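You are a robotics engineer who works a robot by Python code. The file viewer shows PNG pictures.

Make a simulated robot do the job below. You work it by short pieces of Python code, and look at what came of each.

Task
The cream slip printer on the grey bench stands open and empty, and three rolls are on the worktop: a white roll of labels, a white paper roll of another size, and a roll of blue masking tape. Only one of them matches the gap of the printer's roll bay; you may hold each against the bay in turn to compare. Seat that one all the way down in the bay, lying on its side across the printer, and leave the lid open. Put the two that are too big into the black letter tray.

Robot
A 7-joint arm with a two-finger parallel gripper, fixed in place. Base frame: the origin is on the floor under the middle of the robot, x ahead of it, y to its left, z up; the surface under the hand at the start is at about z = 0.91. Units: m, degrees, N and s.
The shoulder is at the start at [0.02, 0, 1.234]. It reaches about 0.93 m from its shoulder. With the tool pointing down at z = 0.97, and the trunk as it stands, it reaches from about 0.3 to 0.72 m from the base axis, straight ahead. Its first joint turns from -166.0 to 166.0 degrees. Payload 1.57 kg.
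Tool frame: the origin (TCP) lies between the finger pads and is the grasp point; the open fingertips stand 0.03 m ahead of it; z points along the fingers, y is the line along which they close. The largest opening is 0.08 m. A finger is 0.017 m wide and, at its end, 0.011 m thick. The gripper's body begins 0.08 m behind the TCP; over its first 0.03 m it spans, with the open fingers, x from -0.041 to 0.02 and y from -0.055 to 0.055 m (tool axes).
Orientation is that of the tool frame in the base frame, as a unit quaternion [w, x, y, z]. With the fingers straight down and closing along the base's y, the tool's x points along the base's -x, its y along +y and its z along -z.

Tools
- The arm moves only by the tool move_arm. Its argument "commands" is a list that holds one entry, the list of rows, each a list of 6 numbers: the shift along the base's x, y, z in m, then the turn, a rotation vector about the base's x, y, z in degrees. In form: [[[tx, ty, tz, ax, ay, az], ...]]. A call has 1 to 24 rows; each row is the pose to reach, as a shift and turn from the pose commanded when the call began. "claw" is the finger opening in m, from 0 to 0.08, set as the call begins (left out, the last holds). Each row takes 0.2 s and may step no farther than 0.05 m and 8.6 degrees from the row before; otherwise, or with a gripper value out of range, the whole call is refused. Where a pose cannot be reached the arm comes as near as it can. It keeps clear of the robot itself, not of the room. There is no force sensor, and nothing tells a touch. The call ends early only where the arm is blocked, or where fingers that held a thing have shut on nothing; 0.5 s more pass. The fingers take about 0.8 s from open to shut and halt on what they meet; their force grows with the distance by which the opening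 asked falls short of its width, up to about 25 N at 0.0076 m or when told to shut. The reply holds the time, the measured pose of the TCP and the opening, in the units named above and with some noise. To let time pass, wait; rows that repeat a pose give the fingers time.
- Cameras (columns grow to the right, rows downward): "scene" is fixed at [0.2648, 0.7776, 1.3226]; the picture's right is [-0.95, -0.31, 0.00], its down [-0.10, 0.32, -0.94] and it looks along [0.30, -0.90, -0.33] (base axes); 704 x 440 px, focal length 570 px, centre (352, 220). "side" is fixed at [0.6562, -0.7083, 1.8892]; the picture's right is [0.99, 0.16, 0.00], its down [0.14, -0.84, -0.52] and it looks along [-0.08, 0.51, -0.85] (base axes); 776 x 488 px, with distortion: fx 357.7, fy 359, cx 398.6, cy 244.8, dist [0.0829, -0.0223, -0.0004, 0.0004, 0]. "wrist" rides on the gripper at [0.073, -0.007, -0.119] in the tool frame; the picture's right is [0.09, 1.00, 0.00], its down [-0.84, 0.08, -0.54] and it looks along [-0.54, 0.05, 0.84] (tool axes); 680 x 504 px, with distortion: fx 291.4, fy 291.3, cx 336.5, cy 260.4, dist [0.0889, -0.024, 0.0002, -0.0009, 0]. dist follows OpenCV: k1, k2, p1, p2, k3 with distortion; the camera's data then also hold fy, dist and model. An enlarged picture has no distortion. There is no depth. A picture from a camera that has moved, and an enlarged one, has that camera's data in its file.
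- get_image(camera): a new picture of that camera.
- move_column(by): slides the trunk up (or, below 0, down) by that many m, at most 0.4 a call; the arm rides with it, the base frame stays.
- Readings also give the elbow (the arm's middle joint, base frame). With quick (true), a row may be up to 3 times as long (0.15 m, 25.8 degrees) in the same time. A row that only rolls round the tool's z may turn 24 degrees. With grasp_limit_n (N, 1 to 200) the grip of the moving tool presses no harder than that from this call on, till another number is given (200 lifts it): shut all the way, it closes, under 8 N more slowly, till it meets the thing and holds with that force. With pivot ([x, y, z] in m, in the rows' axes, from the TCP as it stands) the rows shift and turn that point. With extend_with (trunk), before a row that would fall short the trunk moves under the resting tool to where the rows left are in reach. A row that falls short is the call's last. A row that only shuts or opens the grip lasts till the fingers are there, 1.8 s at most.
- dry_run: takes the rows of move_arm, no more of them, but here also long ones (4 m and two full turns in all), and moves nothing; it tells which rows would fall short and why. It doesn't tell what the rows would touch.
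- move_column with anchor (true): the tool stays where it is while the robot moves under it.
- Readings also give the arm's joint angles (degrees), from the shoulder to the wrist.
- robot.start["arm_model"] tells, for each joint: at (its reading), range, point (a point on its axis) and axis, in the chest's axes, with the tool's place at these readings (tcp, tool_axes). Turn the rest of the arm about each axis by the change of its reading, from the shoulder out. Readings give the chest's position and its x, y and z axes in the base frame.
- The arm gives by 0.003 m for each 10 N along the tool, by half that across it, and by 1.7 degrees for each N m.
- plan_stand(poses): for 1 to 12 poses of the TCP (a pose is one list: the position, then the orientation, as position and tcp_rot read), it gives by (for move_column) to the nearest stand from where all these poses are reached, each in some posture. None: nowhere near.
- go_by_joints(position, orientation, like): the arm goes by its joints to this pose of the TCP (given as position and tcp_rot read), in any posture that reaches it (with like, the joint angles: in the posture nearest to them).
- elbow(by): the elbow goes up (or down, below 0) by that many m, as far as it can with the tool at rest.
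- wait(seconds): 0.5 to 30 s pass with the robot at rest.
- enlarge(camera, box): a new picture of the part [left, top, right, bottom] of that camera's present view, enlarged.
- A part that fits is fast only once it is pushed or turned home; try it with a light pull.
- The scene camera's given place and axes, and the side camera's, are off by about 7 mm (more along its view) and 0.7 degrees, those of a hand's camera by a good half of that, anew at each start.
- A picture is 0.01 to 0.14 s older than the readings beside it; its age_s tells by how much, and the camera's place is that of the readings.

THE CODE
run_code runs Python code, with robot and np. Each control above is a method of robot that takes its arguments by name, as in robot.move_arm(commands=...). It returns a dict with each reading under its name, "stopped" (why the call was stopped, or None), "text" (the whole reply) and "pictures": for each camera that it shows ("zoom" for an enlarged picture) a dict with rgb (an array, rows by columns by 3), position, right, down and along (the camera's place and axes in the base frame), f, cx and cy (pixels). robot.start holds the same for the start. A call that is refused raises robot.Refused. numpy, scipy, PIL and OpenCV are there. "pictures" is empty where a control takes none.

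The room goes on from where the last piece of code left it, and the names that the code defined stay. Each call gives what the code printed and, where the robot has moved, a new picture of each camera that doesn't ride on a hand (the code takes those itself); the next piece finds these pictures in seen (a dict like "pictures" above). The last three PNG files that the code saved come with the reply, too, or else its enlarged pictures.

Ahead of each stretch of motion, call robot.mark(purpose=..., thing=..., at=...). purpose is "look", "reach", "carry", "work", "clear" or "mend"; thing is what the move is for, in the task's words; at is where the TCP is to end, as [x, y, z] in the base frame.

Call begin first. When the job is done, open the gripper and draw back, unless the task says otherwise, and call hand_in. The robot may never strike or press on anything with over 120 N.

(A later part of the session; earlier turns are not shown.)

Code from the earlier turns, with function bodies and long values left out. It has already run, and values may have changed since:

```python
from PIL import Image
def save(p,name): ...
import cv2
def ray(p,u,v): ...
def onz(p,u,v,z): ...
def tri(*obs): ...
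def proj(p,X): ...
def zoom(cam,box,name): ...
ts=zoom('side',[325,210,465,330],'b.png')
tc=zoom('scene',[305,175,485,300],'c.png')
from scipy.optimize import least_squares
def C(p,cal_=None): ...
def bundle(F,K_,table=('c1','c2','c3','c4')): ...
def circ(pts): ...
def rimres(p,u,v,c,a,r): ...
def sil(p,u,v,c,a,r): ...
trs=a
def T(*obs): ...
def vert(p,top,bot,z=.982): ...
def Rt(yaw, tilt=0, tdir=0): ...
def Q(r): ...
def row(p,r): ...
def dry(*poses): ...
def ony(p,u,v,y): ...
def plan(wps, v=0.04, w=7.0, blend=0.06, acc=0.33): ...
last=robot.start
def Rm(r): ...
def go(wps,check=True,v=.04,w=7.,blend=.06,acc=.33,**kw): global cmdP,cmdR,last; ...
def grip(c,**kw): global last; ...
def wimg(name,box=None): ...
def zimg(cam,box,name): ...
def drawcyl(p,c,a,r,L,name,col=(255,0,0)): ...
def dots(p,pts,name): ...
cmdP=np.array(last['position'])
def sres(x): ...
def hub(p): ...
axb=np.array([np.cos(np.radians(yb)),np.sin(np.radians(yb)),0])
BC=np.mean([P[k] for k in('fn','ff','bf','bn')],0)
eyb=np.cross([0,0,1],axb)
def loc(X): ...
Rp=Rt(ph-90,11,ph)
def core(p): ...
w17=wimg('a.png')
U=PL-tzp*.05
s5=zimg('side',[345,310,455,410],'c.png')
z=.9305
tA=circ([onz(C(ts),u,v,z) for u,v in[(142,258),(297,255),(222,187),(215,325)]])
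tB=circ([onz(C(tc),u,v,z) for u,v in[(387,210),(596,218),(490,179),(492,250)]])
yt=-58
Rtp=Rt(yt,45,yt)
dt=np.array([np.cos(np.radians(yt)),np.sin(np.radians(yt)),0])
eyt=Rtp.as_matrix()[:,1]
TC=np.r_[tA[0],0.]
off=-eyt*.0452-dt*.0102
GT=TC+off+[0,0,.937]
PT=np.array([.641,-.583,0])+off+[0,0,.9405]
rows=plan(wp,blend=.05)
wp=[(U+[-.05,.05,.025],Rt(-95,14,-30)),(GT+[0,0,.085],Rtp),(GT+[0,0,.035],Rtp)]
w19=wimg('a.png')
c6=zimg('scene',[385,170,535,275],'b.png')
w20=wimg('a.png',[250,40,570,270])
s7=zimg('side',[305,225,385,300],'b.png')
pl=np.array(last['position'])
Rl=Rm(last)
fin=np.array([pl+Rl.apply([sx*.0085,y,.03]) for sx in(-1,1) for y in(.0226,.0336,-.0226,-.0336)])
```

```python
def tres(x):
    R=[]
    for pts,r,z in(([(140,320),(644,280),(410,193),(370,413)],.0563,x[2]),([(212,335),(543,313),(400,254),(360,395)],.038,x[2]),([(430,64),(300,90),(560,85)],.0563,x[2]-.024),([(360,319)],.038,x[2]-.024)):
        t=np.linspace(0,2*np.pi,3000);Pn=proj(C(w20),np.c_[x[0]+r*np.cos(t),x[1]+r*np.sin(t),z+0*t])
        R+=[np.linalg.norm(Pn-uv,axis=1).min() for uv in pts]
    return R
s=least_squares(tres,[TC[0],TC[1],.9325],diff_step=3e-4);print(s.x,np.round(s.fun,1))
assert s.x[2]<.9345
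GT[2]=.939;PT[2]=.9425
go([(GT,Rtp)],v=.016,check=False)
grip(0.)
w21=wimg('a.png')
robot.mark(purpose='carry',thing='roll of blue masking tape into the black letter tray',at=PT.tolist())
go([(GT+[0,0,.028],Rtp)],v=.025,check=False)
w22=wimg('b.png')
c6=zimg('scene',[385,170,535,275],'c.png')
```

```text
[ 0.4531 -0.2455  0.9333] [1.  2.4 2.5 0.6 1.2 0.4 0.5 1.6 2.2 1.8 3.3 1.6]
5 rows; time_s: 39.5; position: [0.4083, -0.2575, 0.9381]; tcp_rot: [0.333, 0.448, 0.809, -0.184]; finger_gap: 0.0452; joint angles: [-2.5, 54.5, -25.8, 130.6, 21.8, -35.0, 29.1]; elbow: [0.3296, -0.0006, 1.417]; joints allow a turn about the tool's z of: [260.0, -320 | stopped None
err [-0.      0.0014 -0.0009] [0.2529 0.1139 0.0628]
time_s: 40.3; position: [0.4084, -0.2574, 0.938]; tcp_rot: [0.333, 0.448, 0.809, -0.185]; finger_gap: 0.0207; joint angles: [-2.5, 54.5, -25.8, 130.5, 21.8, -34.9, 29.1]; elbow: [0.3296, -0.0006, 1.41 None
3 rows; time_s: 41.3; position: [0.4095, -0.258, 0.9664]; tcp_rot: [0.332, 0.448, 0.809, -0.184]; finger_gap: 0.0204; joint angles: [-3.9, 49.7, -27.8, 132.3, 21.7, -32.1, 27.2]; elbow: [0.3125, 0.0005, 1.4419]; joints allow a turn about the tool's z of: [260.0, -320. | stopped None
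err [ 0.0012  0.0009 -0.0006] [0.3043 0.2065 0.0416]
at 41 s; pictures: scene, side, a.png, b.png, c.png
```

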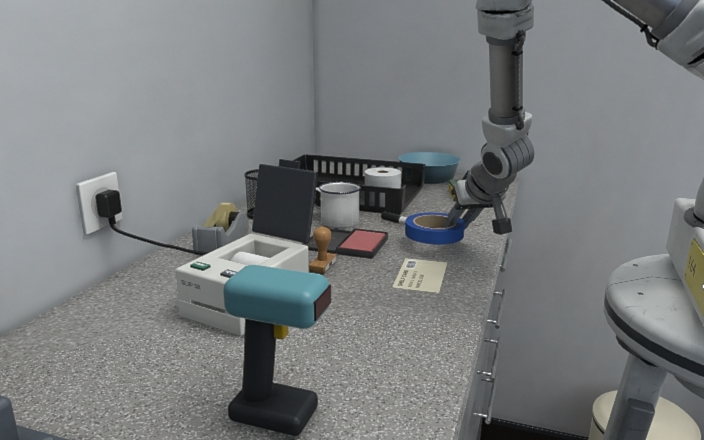

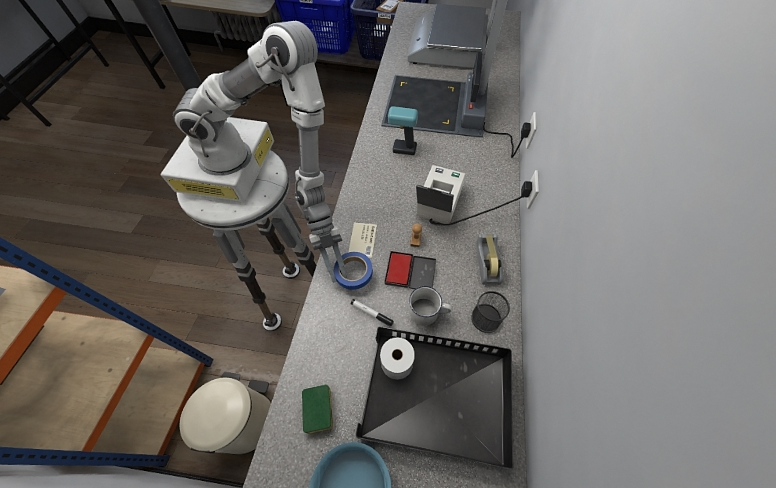

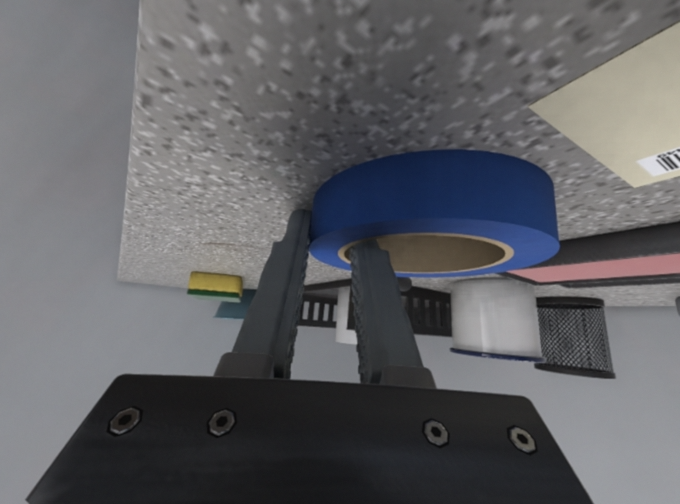

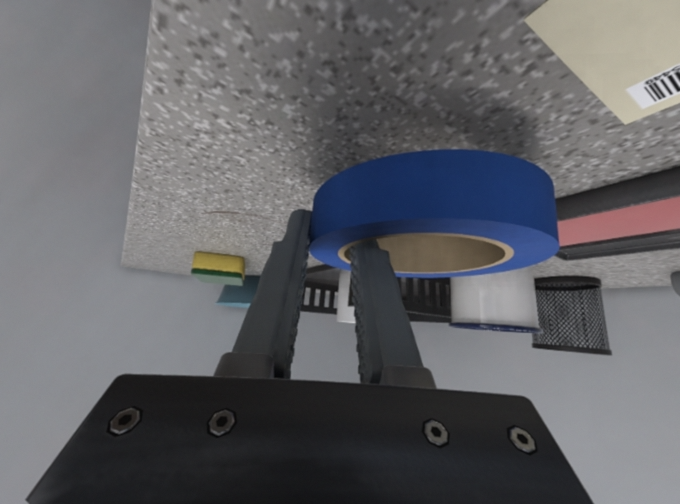

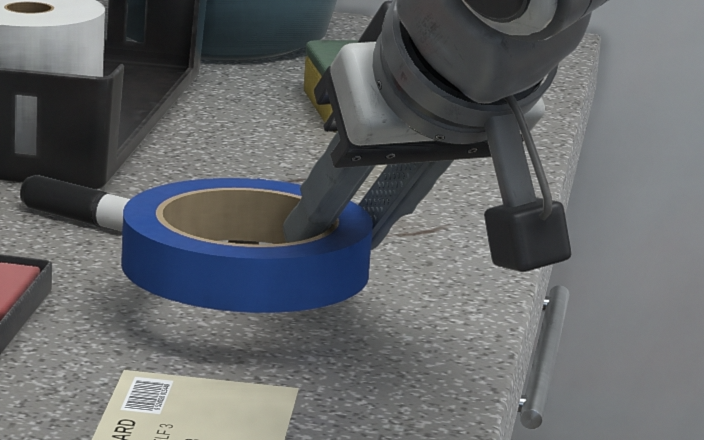

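```python
go([([GT[0]+.025,GT[1]-.05,1.05],Rtp),([PT[0],PT[1],1.055],Rtp),(PT+[0,0,.022],Rtp)],blend=.045,v=.036)
w23=wimg('a.png')
s8=zimg('side',[340,330,460,455],'b.png')
pl=np.array(last['position']);drawcyl(s8,pl-off+[0,0,-.0195],[0,0,1],.0563,.024,'b.png')
```

```text
17 rows; time_s: 45.2; position: [0.596, -0.5952, 0.9645]; tcp_rot: [0.338, 0.448, 0.807, -0.186]; finger_gap: 0.0204; joint angles: [36.4, 81.7, -21.0, 39.1, 7.7, 17.7, 20.1]; elbow: [0.3046, -0.2223, 1.2546]; joints allow a turn about the tool's z of: [180.0, -220.0] | stopped None
err [-0.0013  0.0031  0.    ] [-0.2314 -0.323  -0.0102]
at 45 s; pictures: scene, side, a.png, b.png
```

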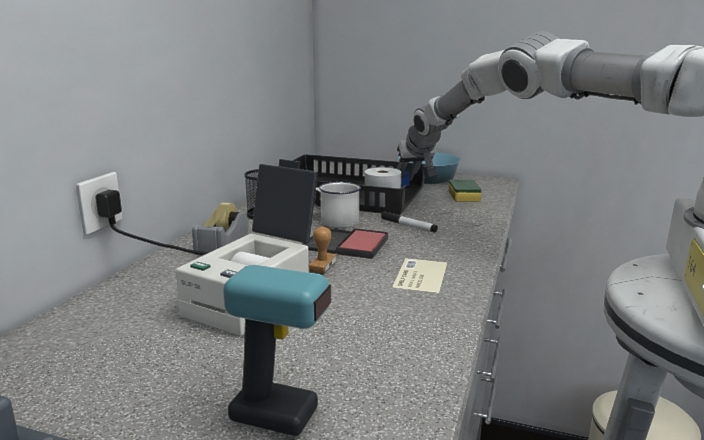

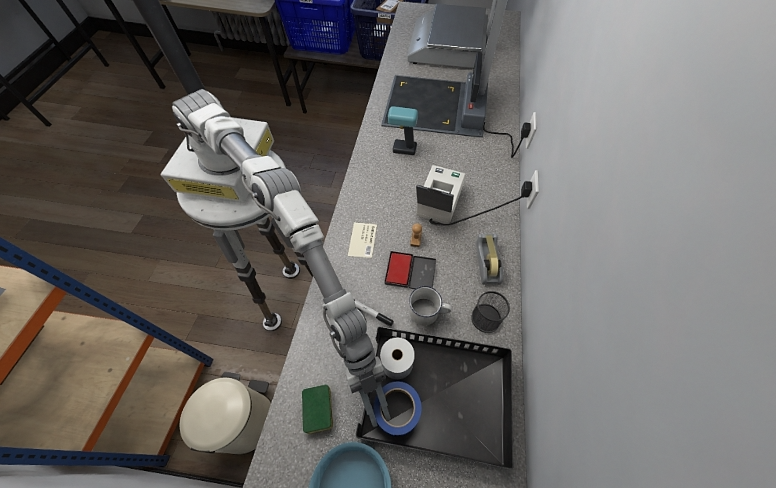

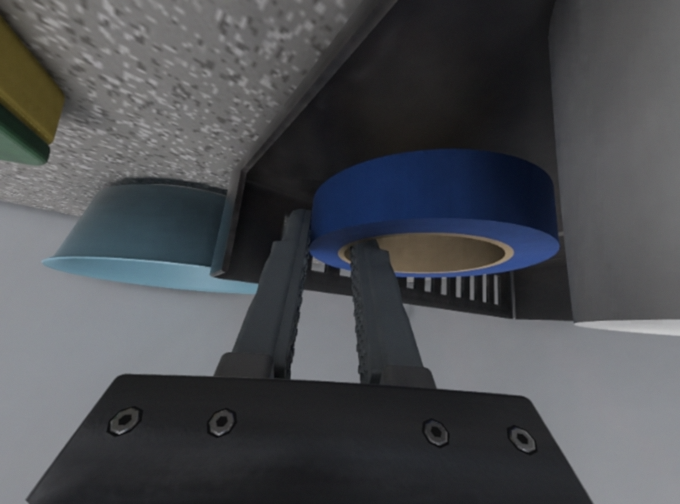

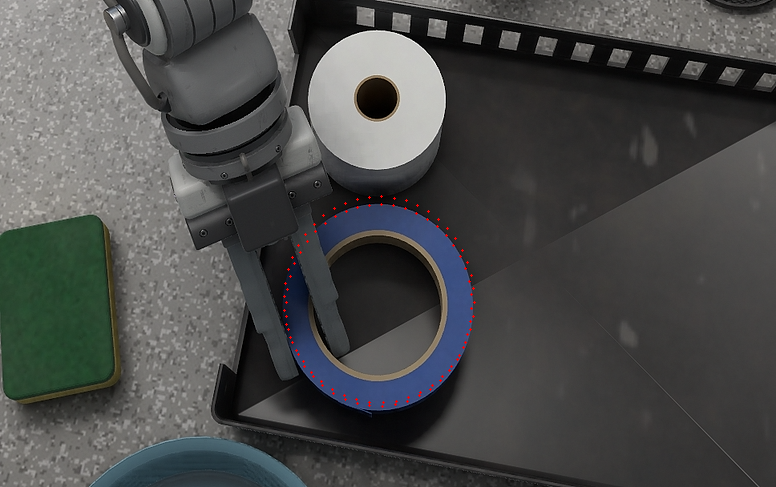

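```python
PT[2]=.9415
go([(PT,Rtp)],v=.014,check=False)
END=np.array([.50,-.45,1.13])
robot.mark(purpose='clear',thing='roll of blue masking tape in the black letter tray',at=END.tolist())
grip(.034)
w24=wimg('a.png')
assert last['finger_gap']>.03
go([(PT+[-.012,.016,.075],Rtp)],v=.03,check=False)
go([(END,Rt(-52,30,-52))],claw=.08)
f1=zimg('side',[335,310,535,480],'b.png')
f2=zimg('side',[395,145,485,230],'c.png')
```

```text
4 rows; time_s: 46.5; position: [0.5974, -0.5966, 0.944]; tcp_rot: [0.334, 0.449, 0.808, -0.186]; finger_gap: 0.0204; joint angles: [36.9, 85.1, -21.4, 35.3, 7.8, 18.2, 20.9]; elbow: [0.302, -0.2258, 1.232]; joints allow a turn about the tool's z of: [170.0, -220.0];  | stopped None
err [0.0001 0.0017 0.0025] [ 0.0334  0.0643 -0.1365]
time_s: 47.0; position: [0.5965, -0.5962, 0.9414]; tcp_rot: [0.334, 0.449, 0.808, -0.185]; finger_gap: 0.0344; joint angles: [36.9, 85.2, -21.4, 35.1, 7.8, 18.2, 20.9]; elbow: [0.3018, -0.228, 1.2309] None
6 rows; time_s: 48.7; position: [0.5872, -0.5823, 1.0171]; tcp_rot: [0.336, 0.447, 0.808, -0.185]; finger_gap: 0.0344; joint angles: [34.6, 71.2, -19.7, 51.8, 7.2, 15.5, 17.9]; elbow: [0.3033, -0.2072, 1.3193]; joints allow a turn about the tool's z of: [190.0, -230.0 | stopped None
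err [0.0019 0.     0.0006] [-0.0533 -0.1297  0.1295]
8 rows; time_s: 50.8; position: [0.5009, -0.4481, 1.1311]; tcp_rot: [0.234, 0.422, 0.868, -0.113]; finger_gap: 0.0801; joint angles: [32.8, 38.8, -12.3, 87.3, 4.5, 24.9, 7.9]; elbow: [0.2287, -0.1426, 1.4945]; joints allow a turn about the tool's z of: [200.0, -230.0] | stopped None
err [0.0009 0.0019 0.0011] [-0.0615 -0.145   0.1647]
at 51 s; pictures: scene, side, a.png, b.png, c.png
```

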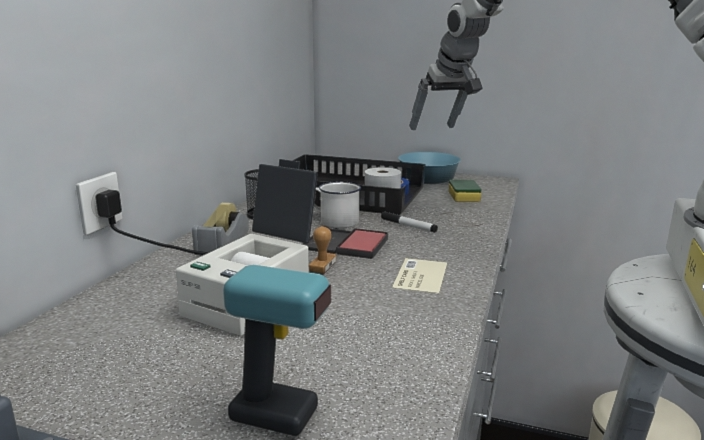

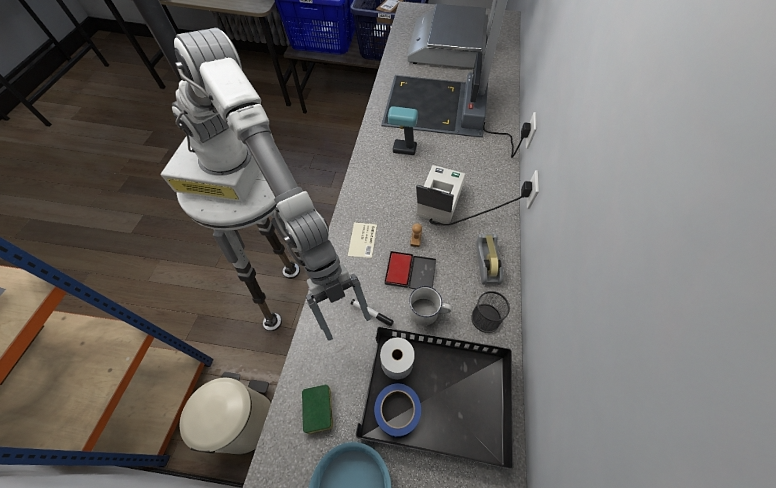

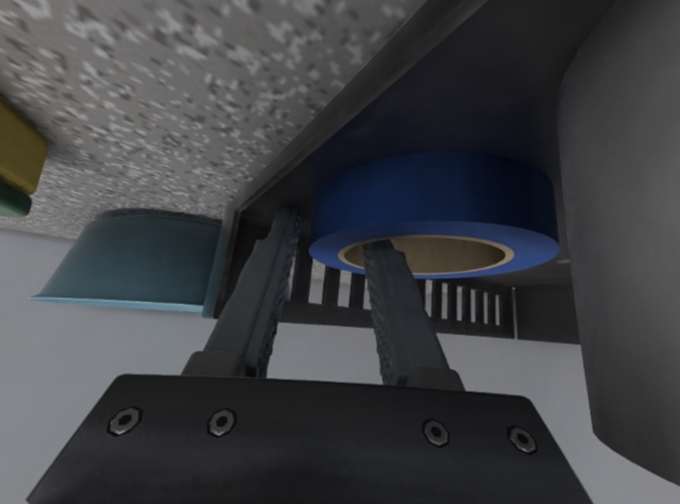

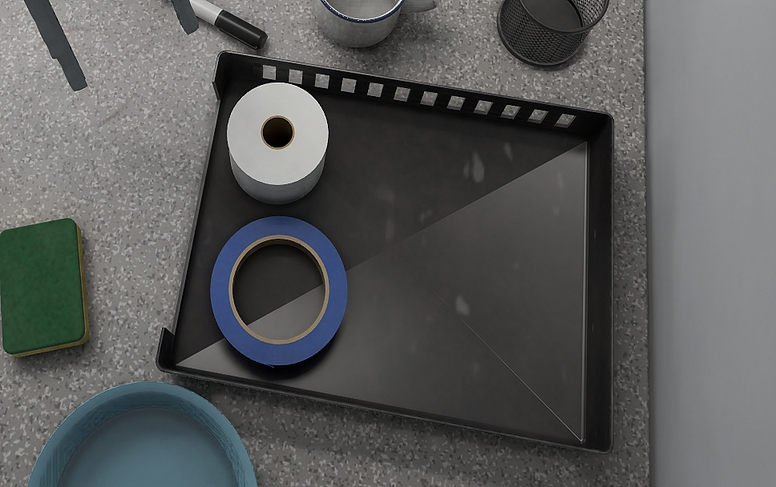

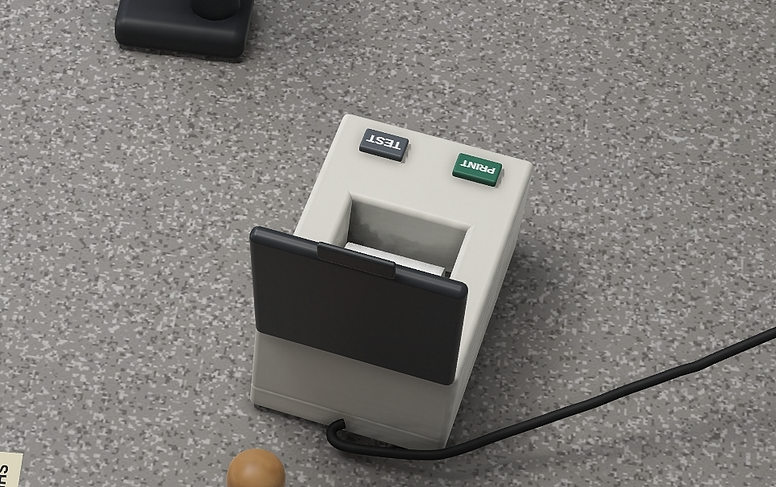

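```python
f3=zimg('scene',[195,205,325,295],'a.png');drawcyl(f3,BC+eyb*.0015,axb,.025,.057,'a.png')
now=robot.get_image(camera='side')['pictures']['side']['rgb'].astype(float);was=robot.start['pictures']['side']['rgb'].astype(float)
d=np.abs(cv2.GaussianBlur(now,(0,0),1)-cv2.GaussianBlur(was,(0,0),1)).max(2)
Image.fromarray(np.clip(d*4,0,255).astype(np.uint8)).save('b.png')
```

```text
at 51 s; pictures: a.png, b.png
```

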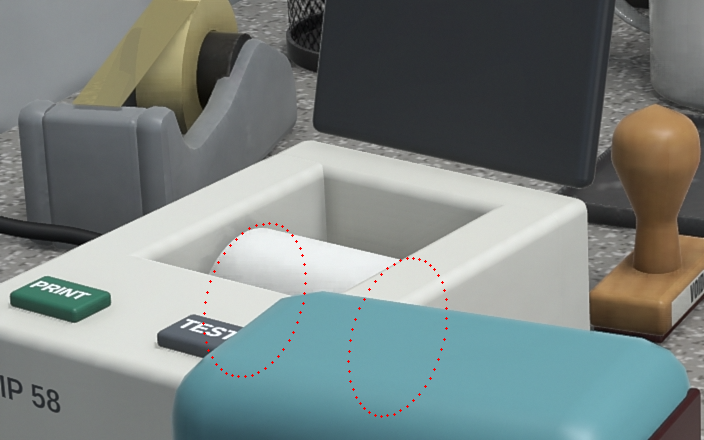

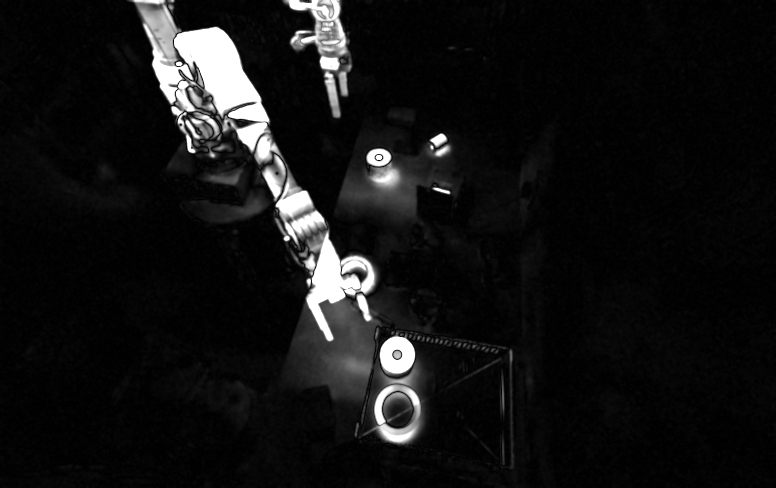

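Request:
hand_in()

```text
Handed in.
```

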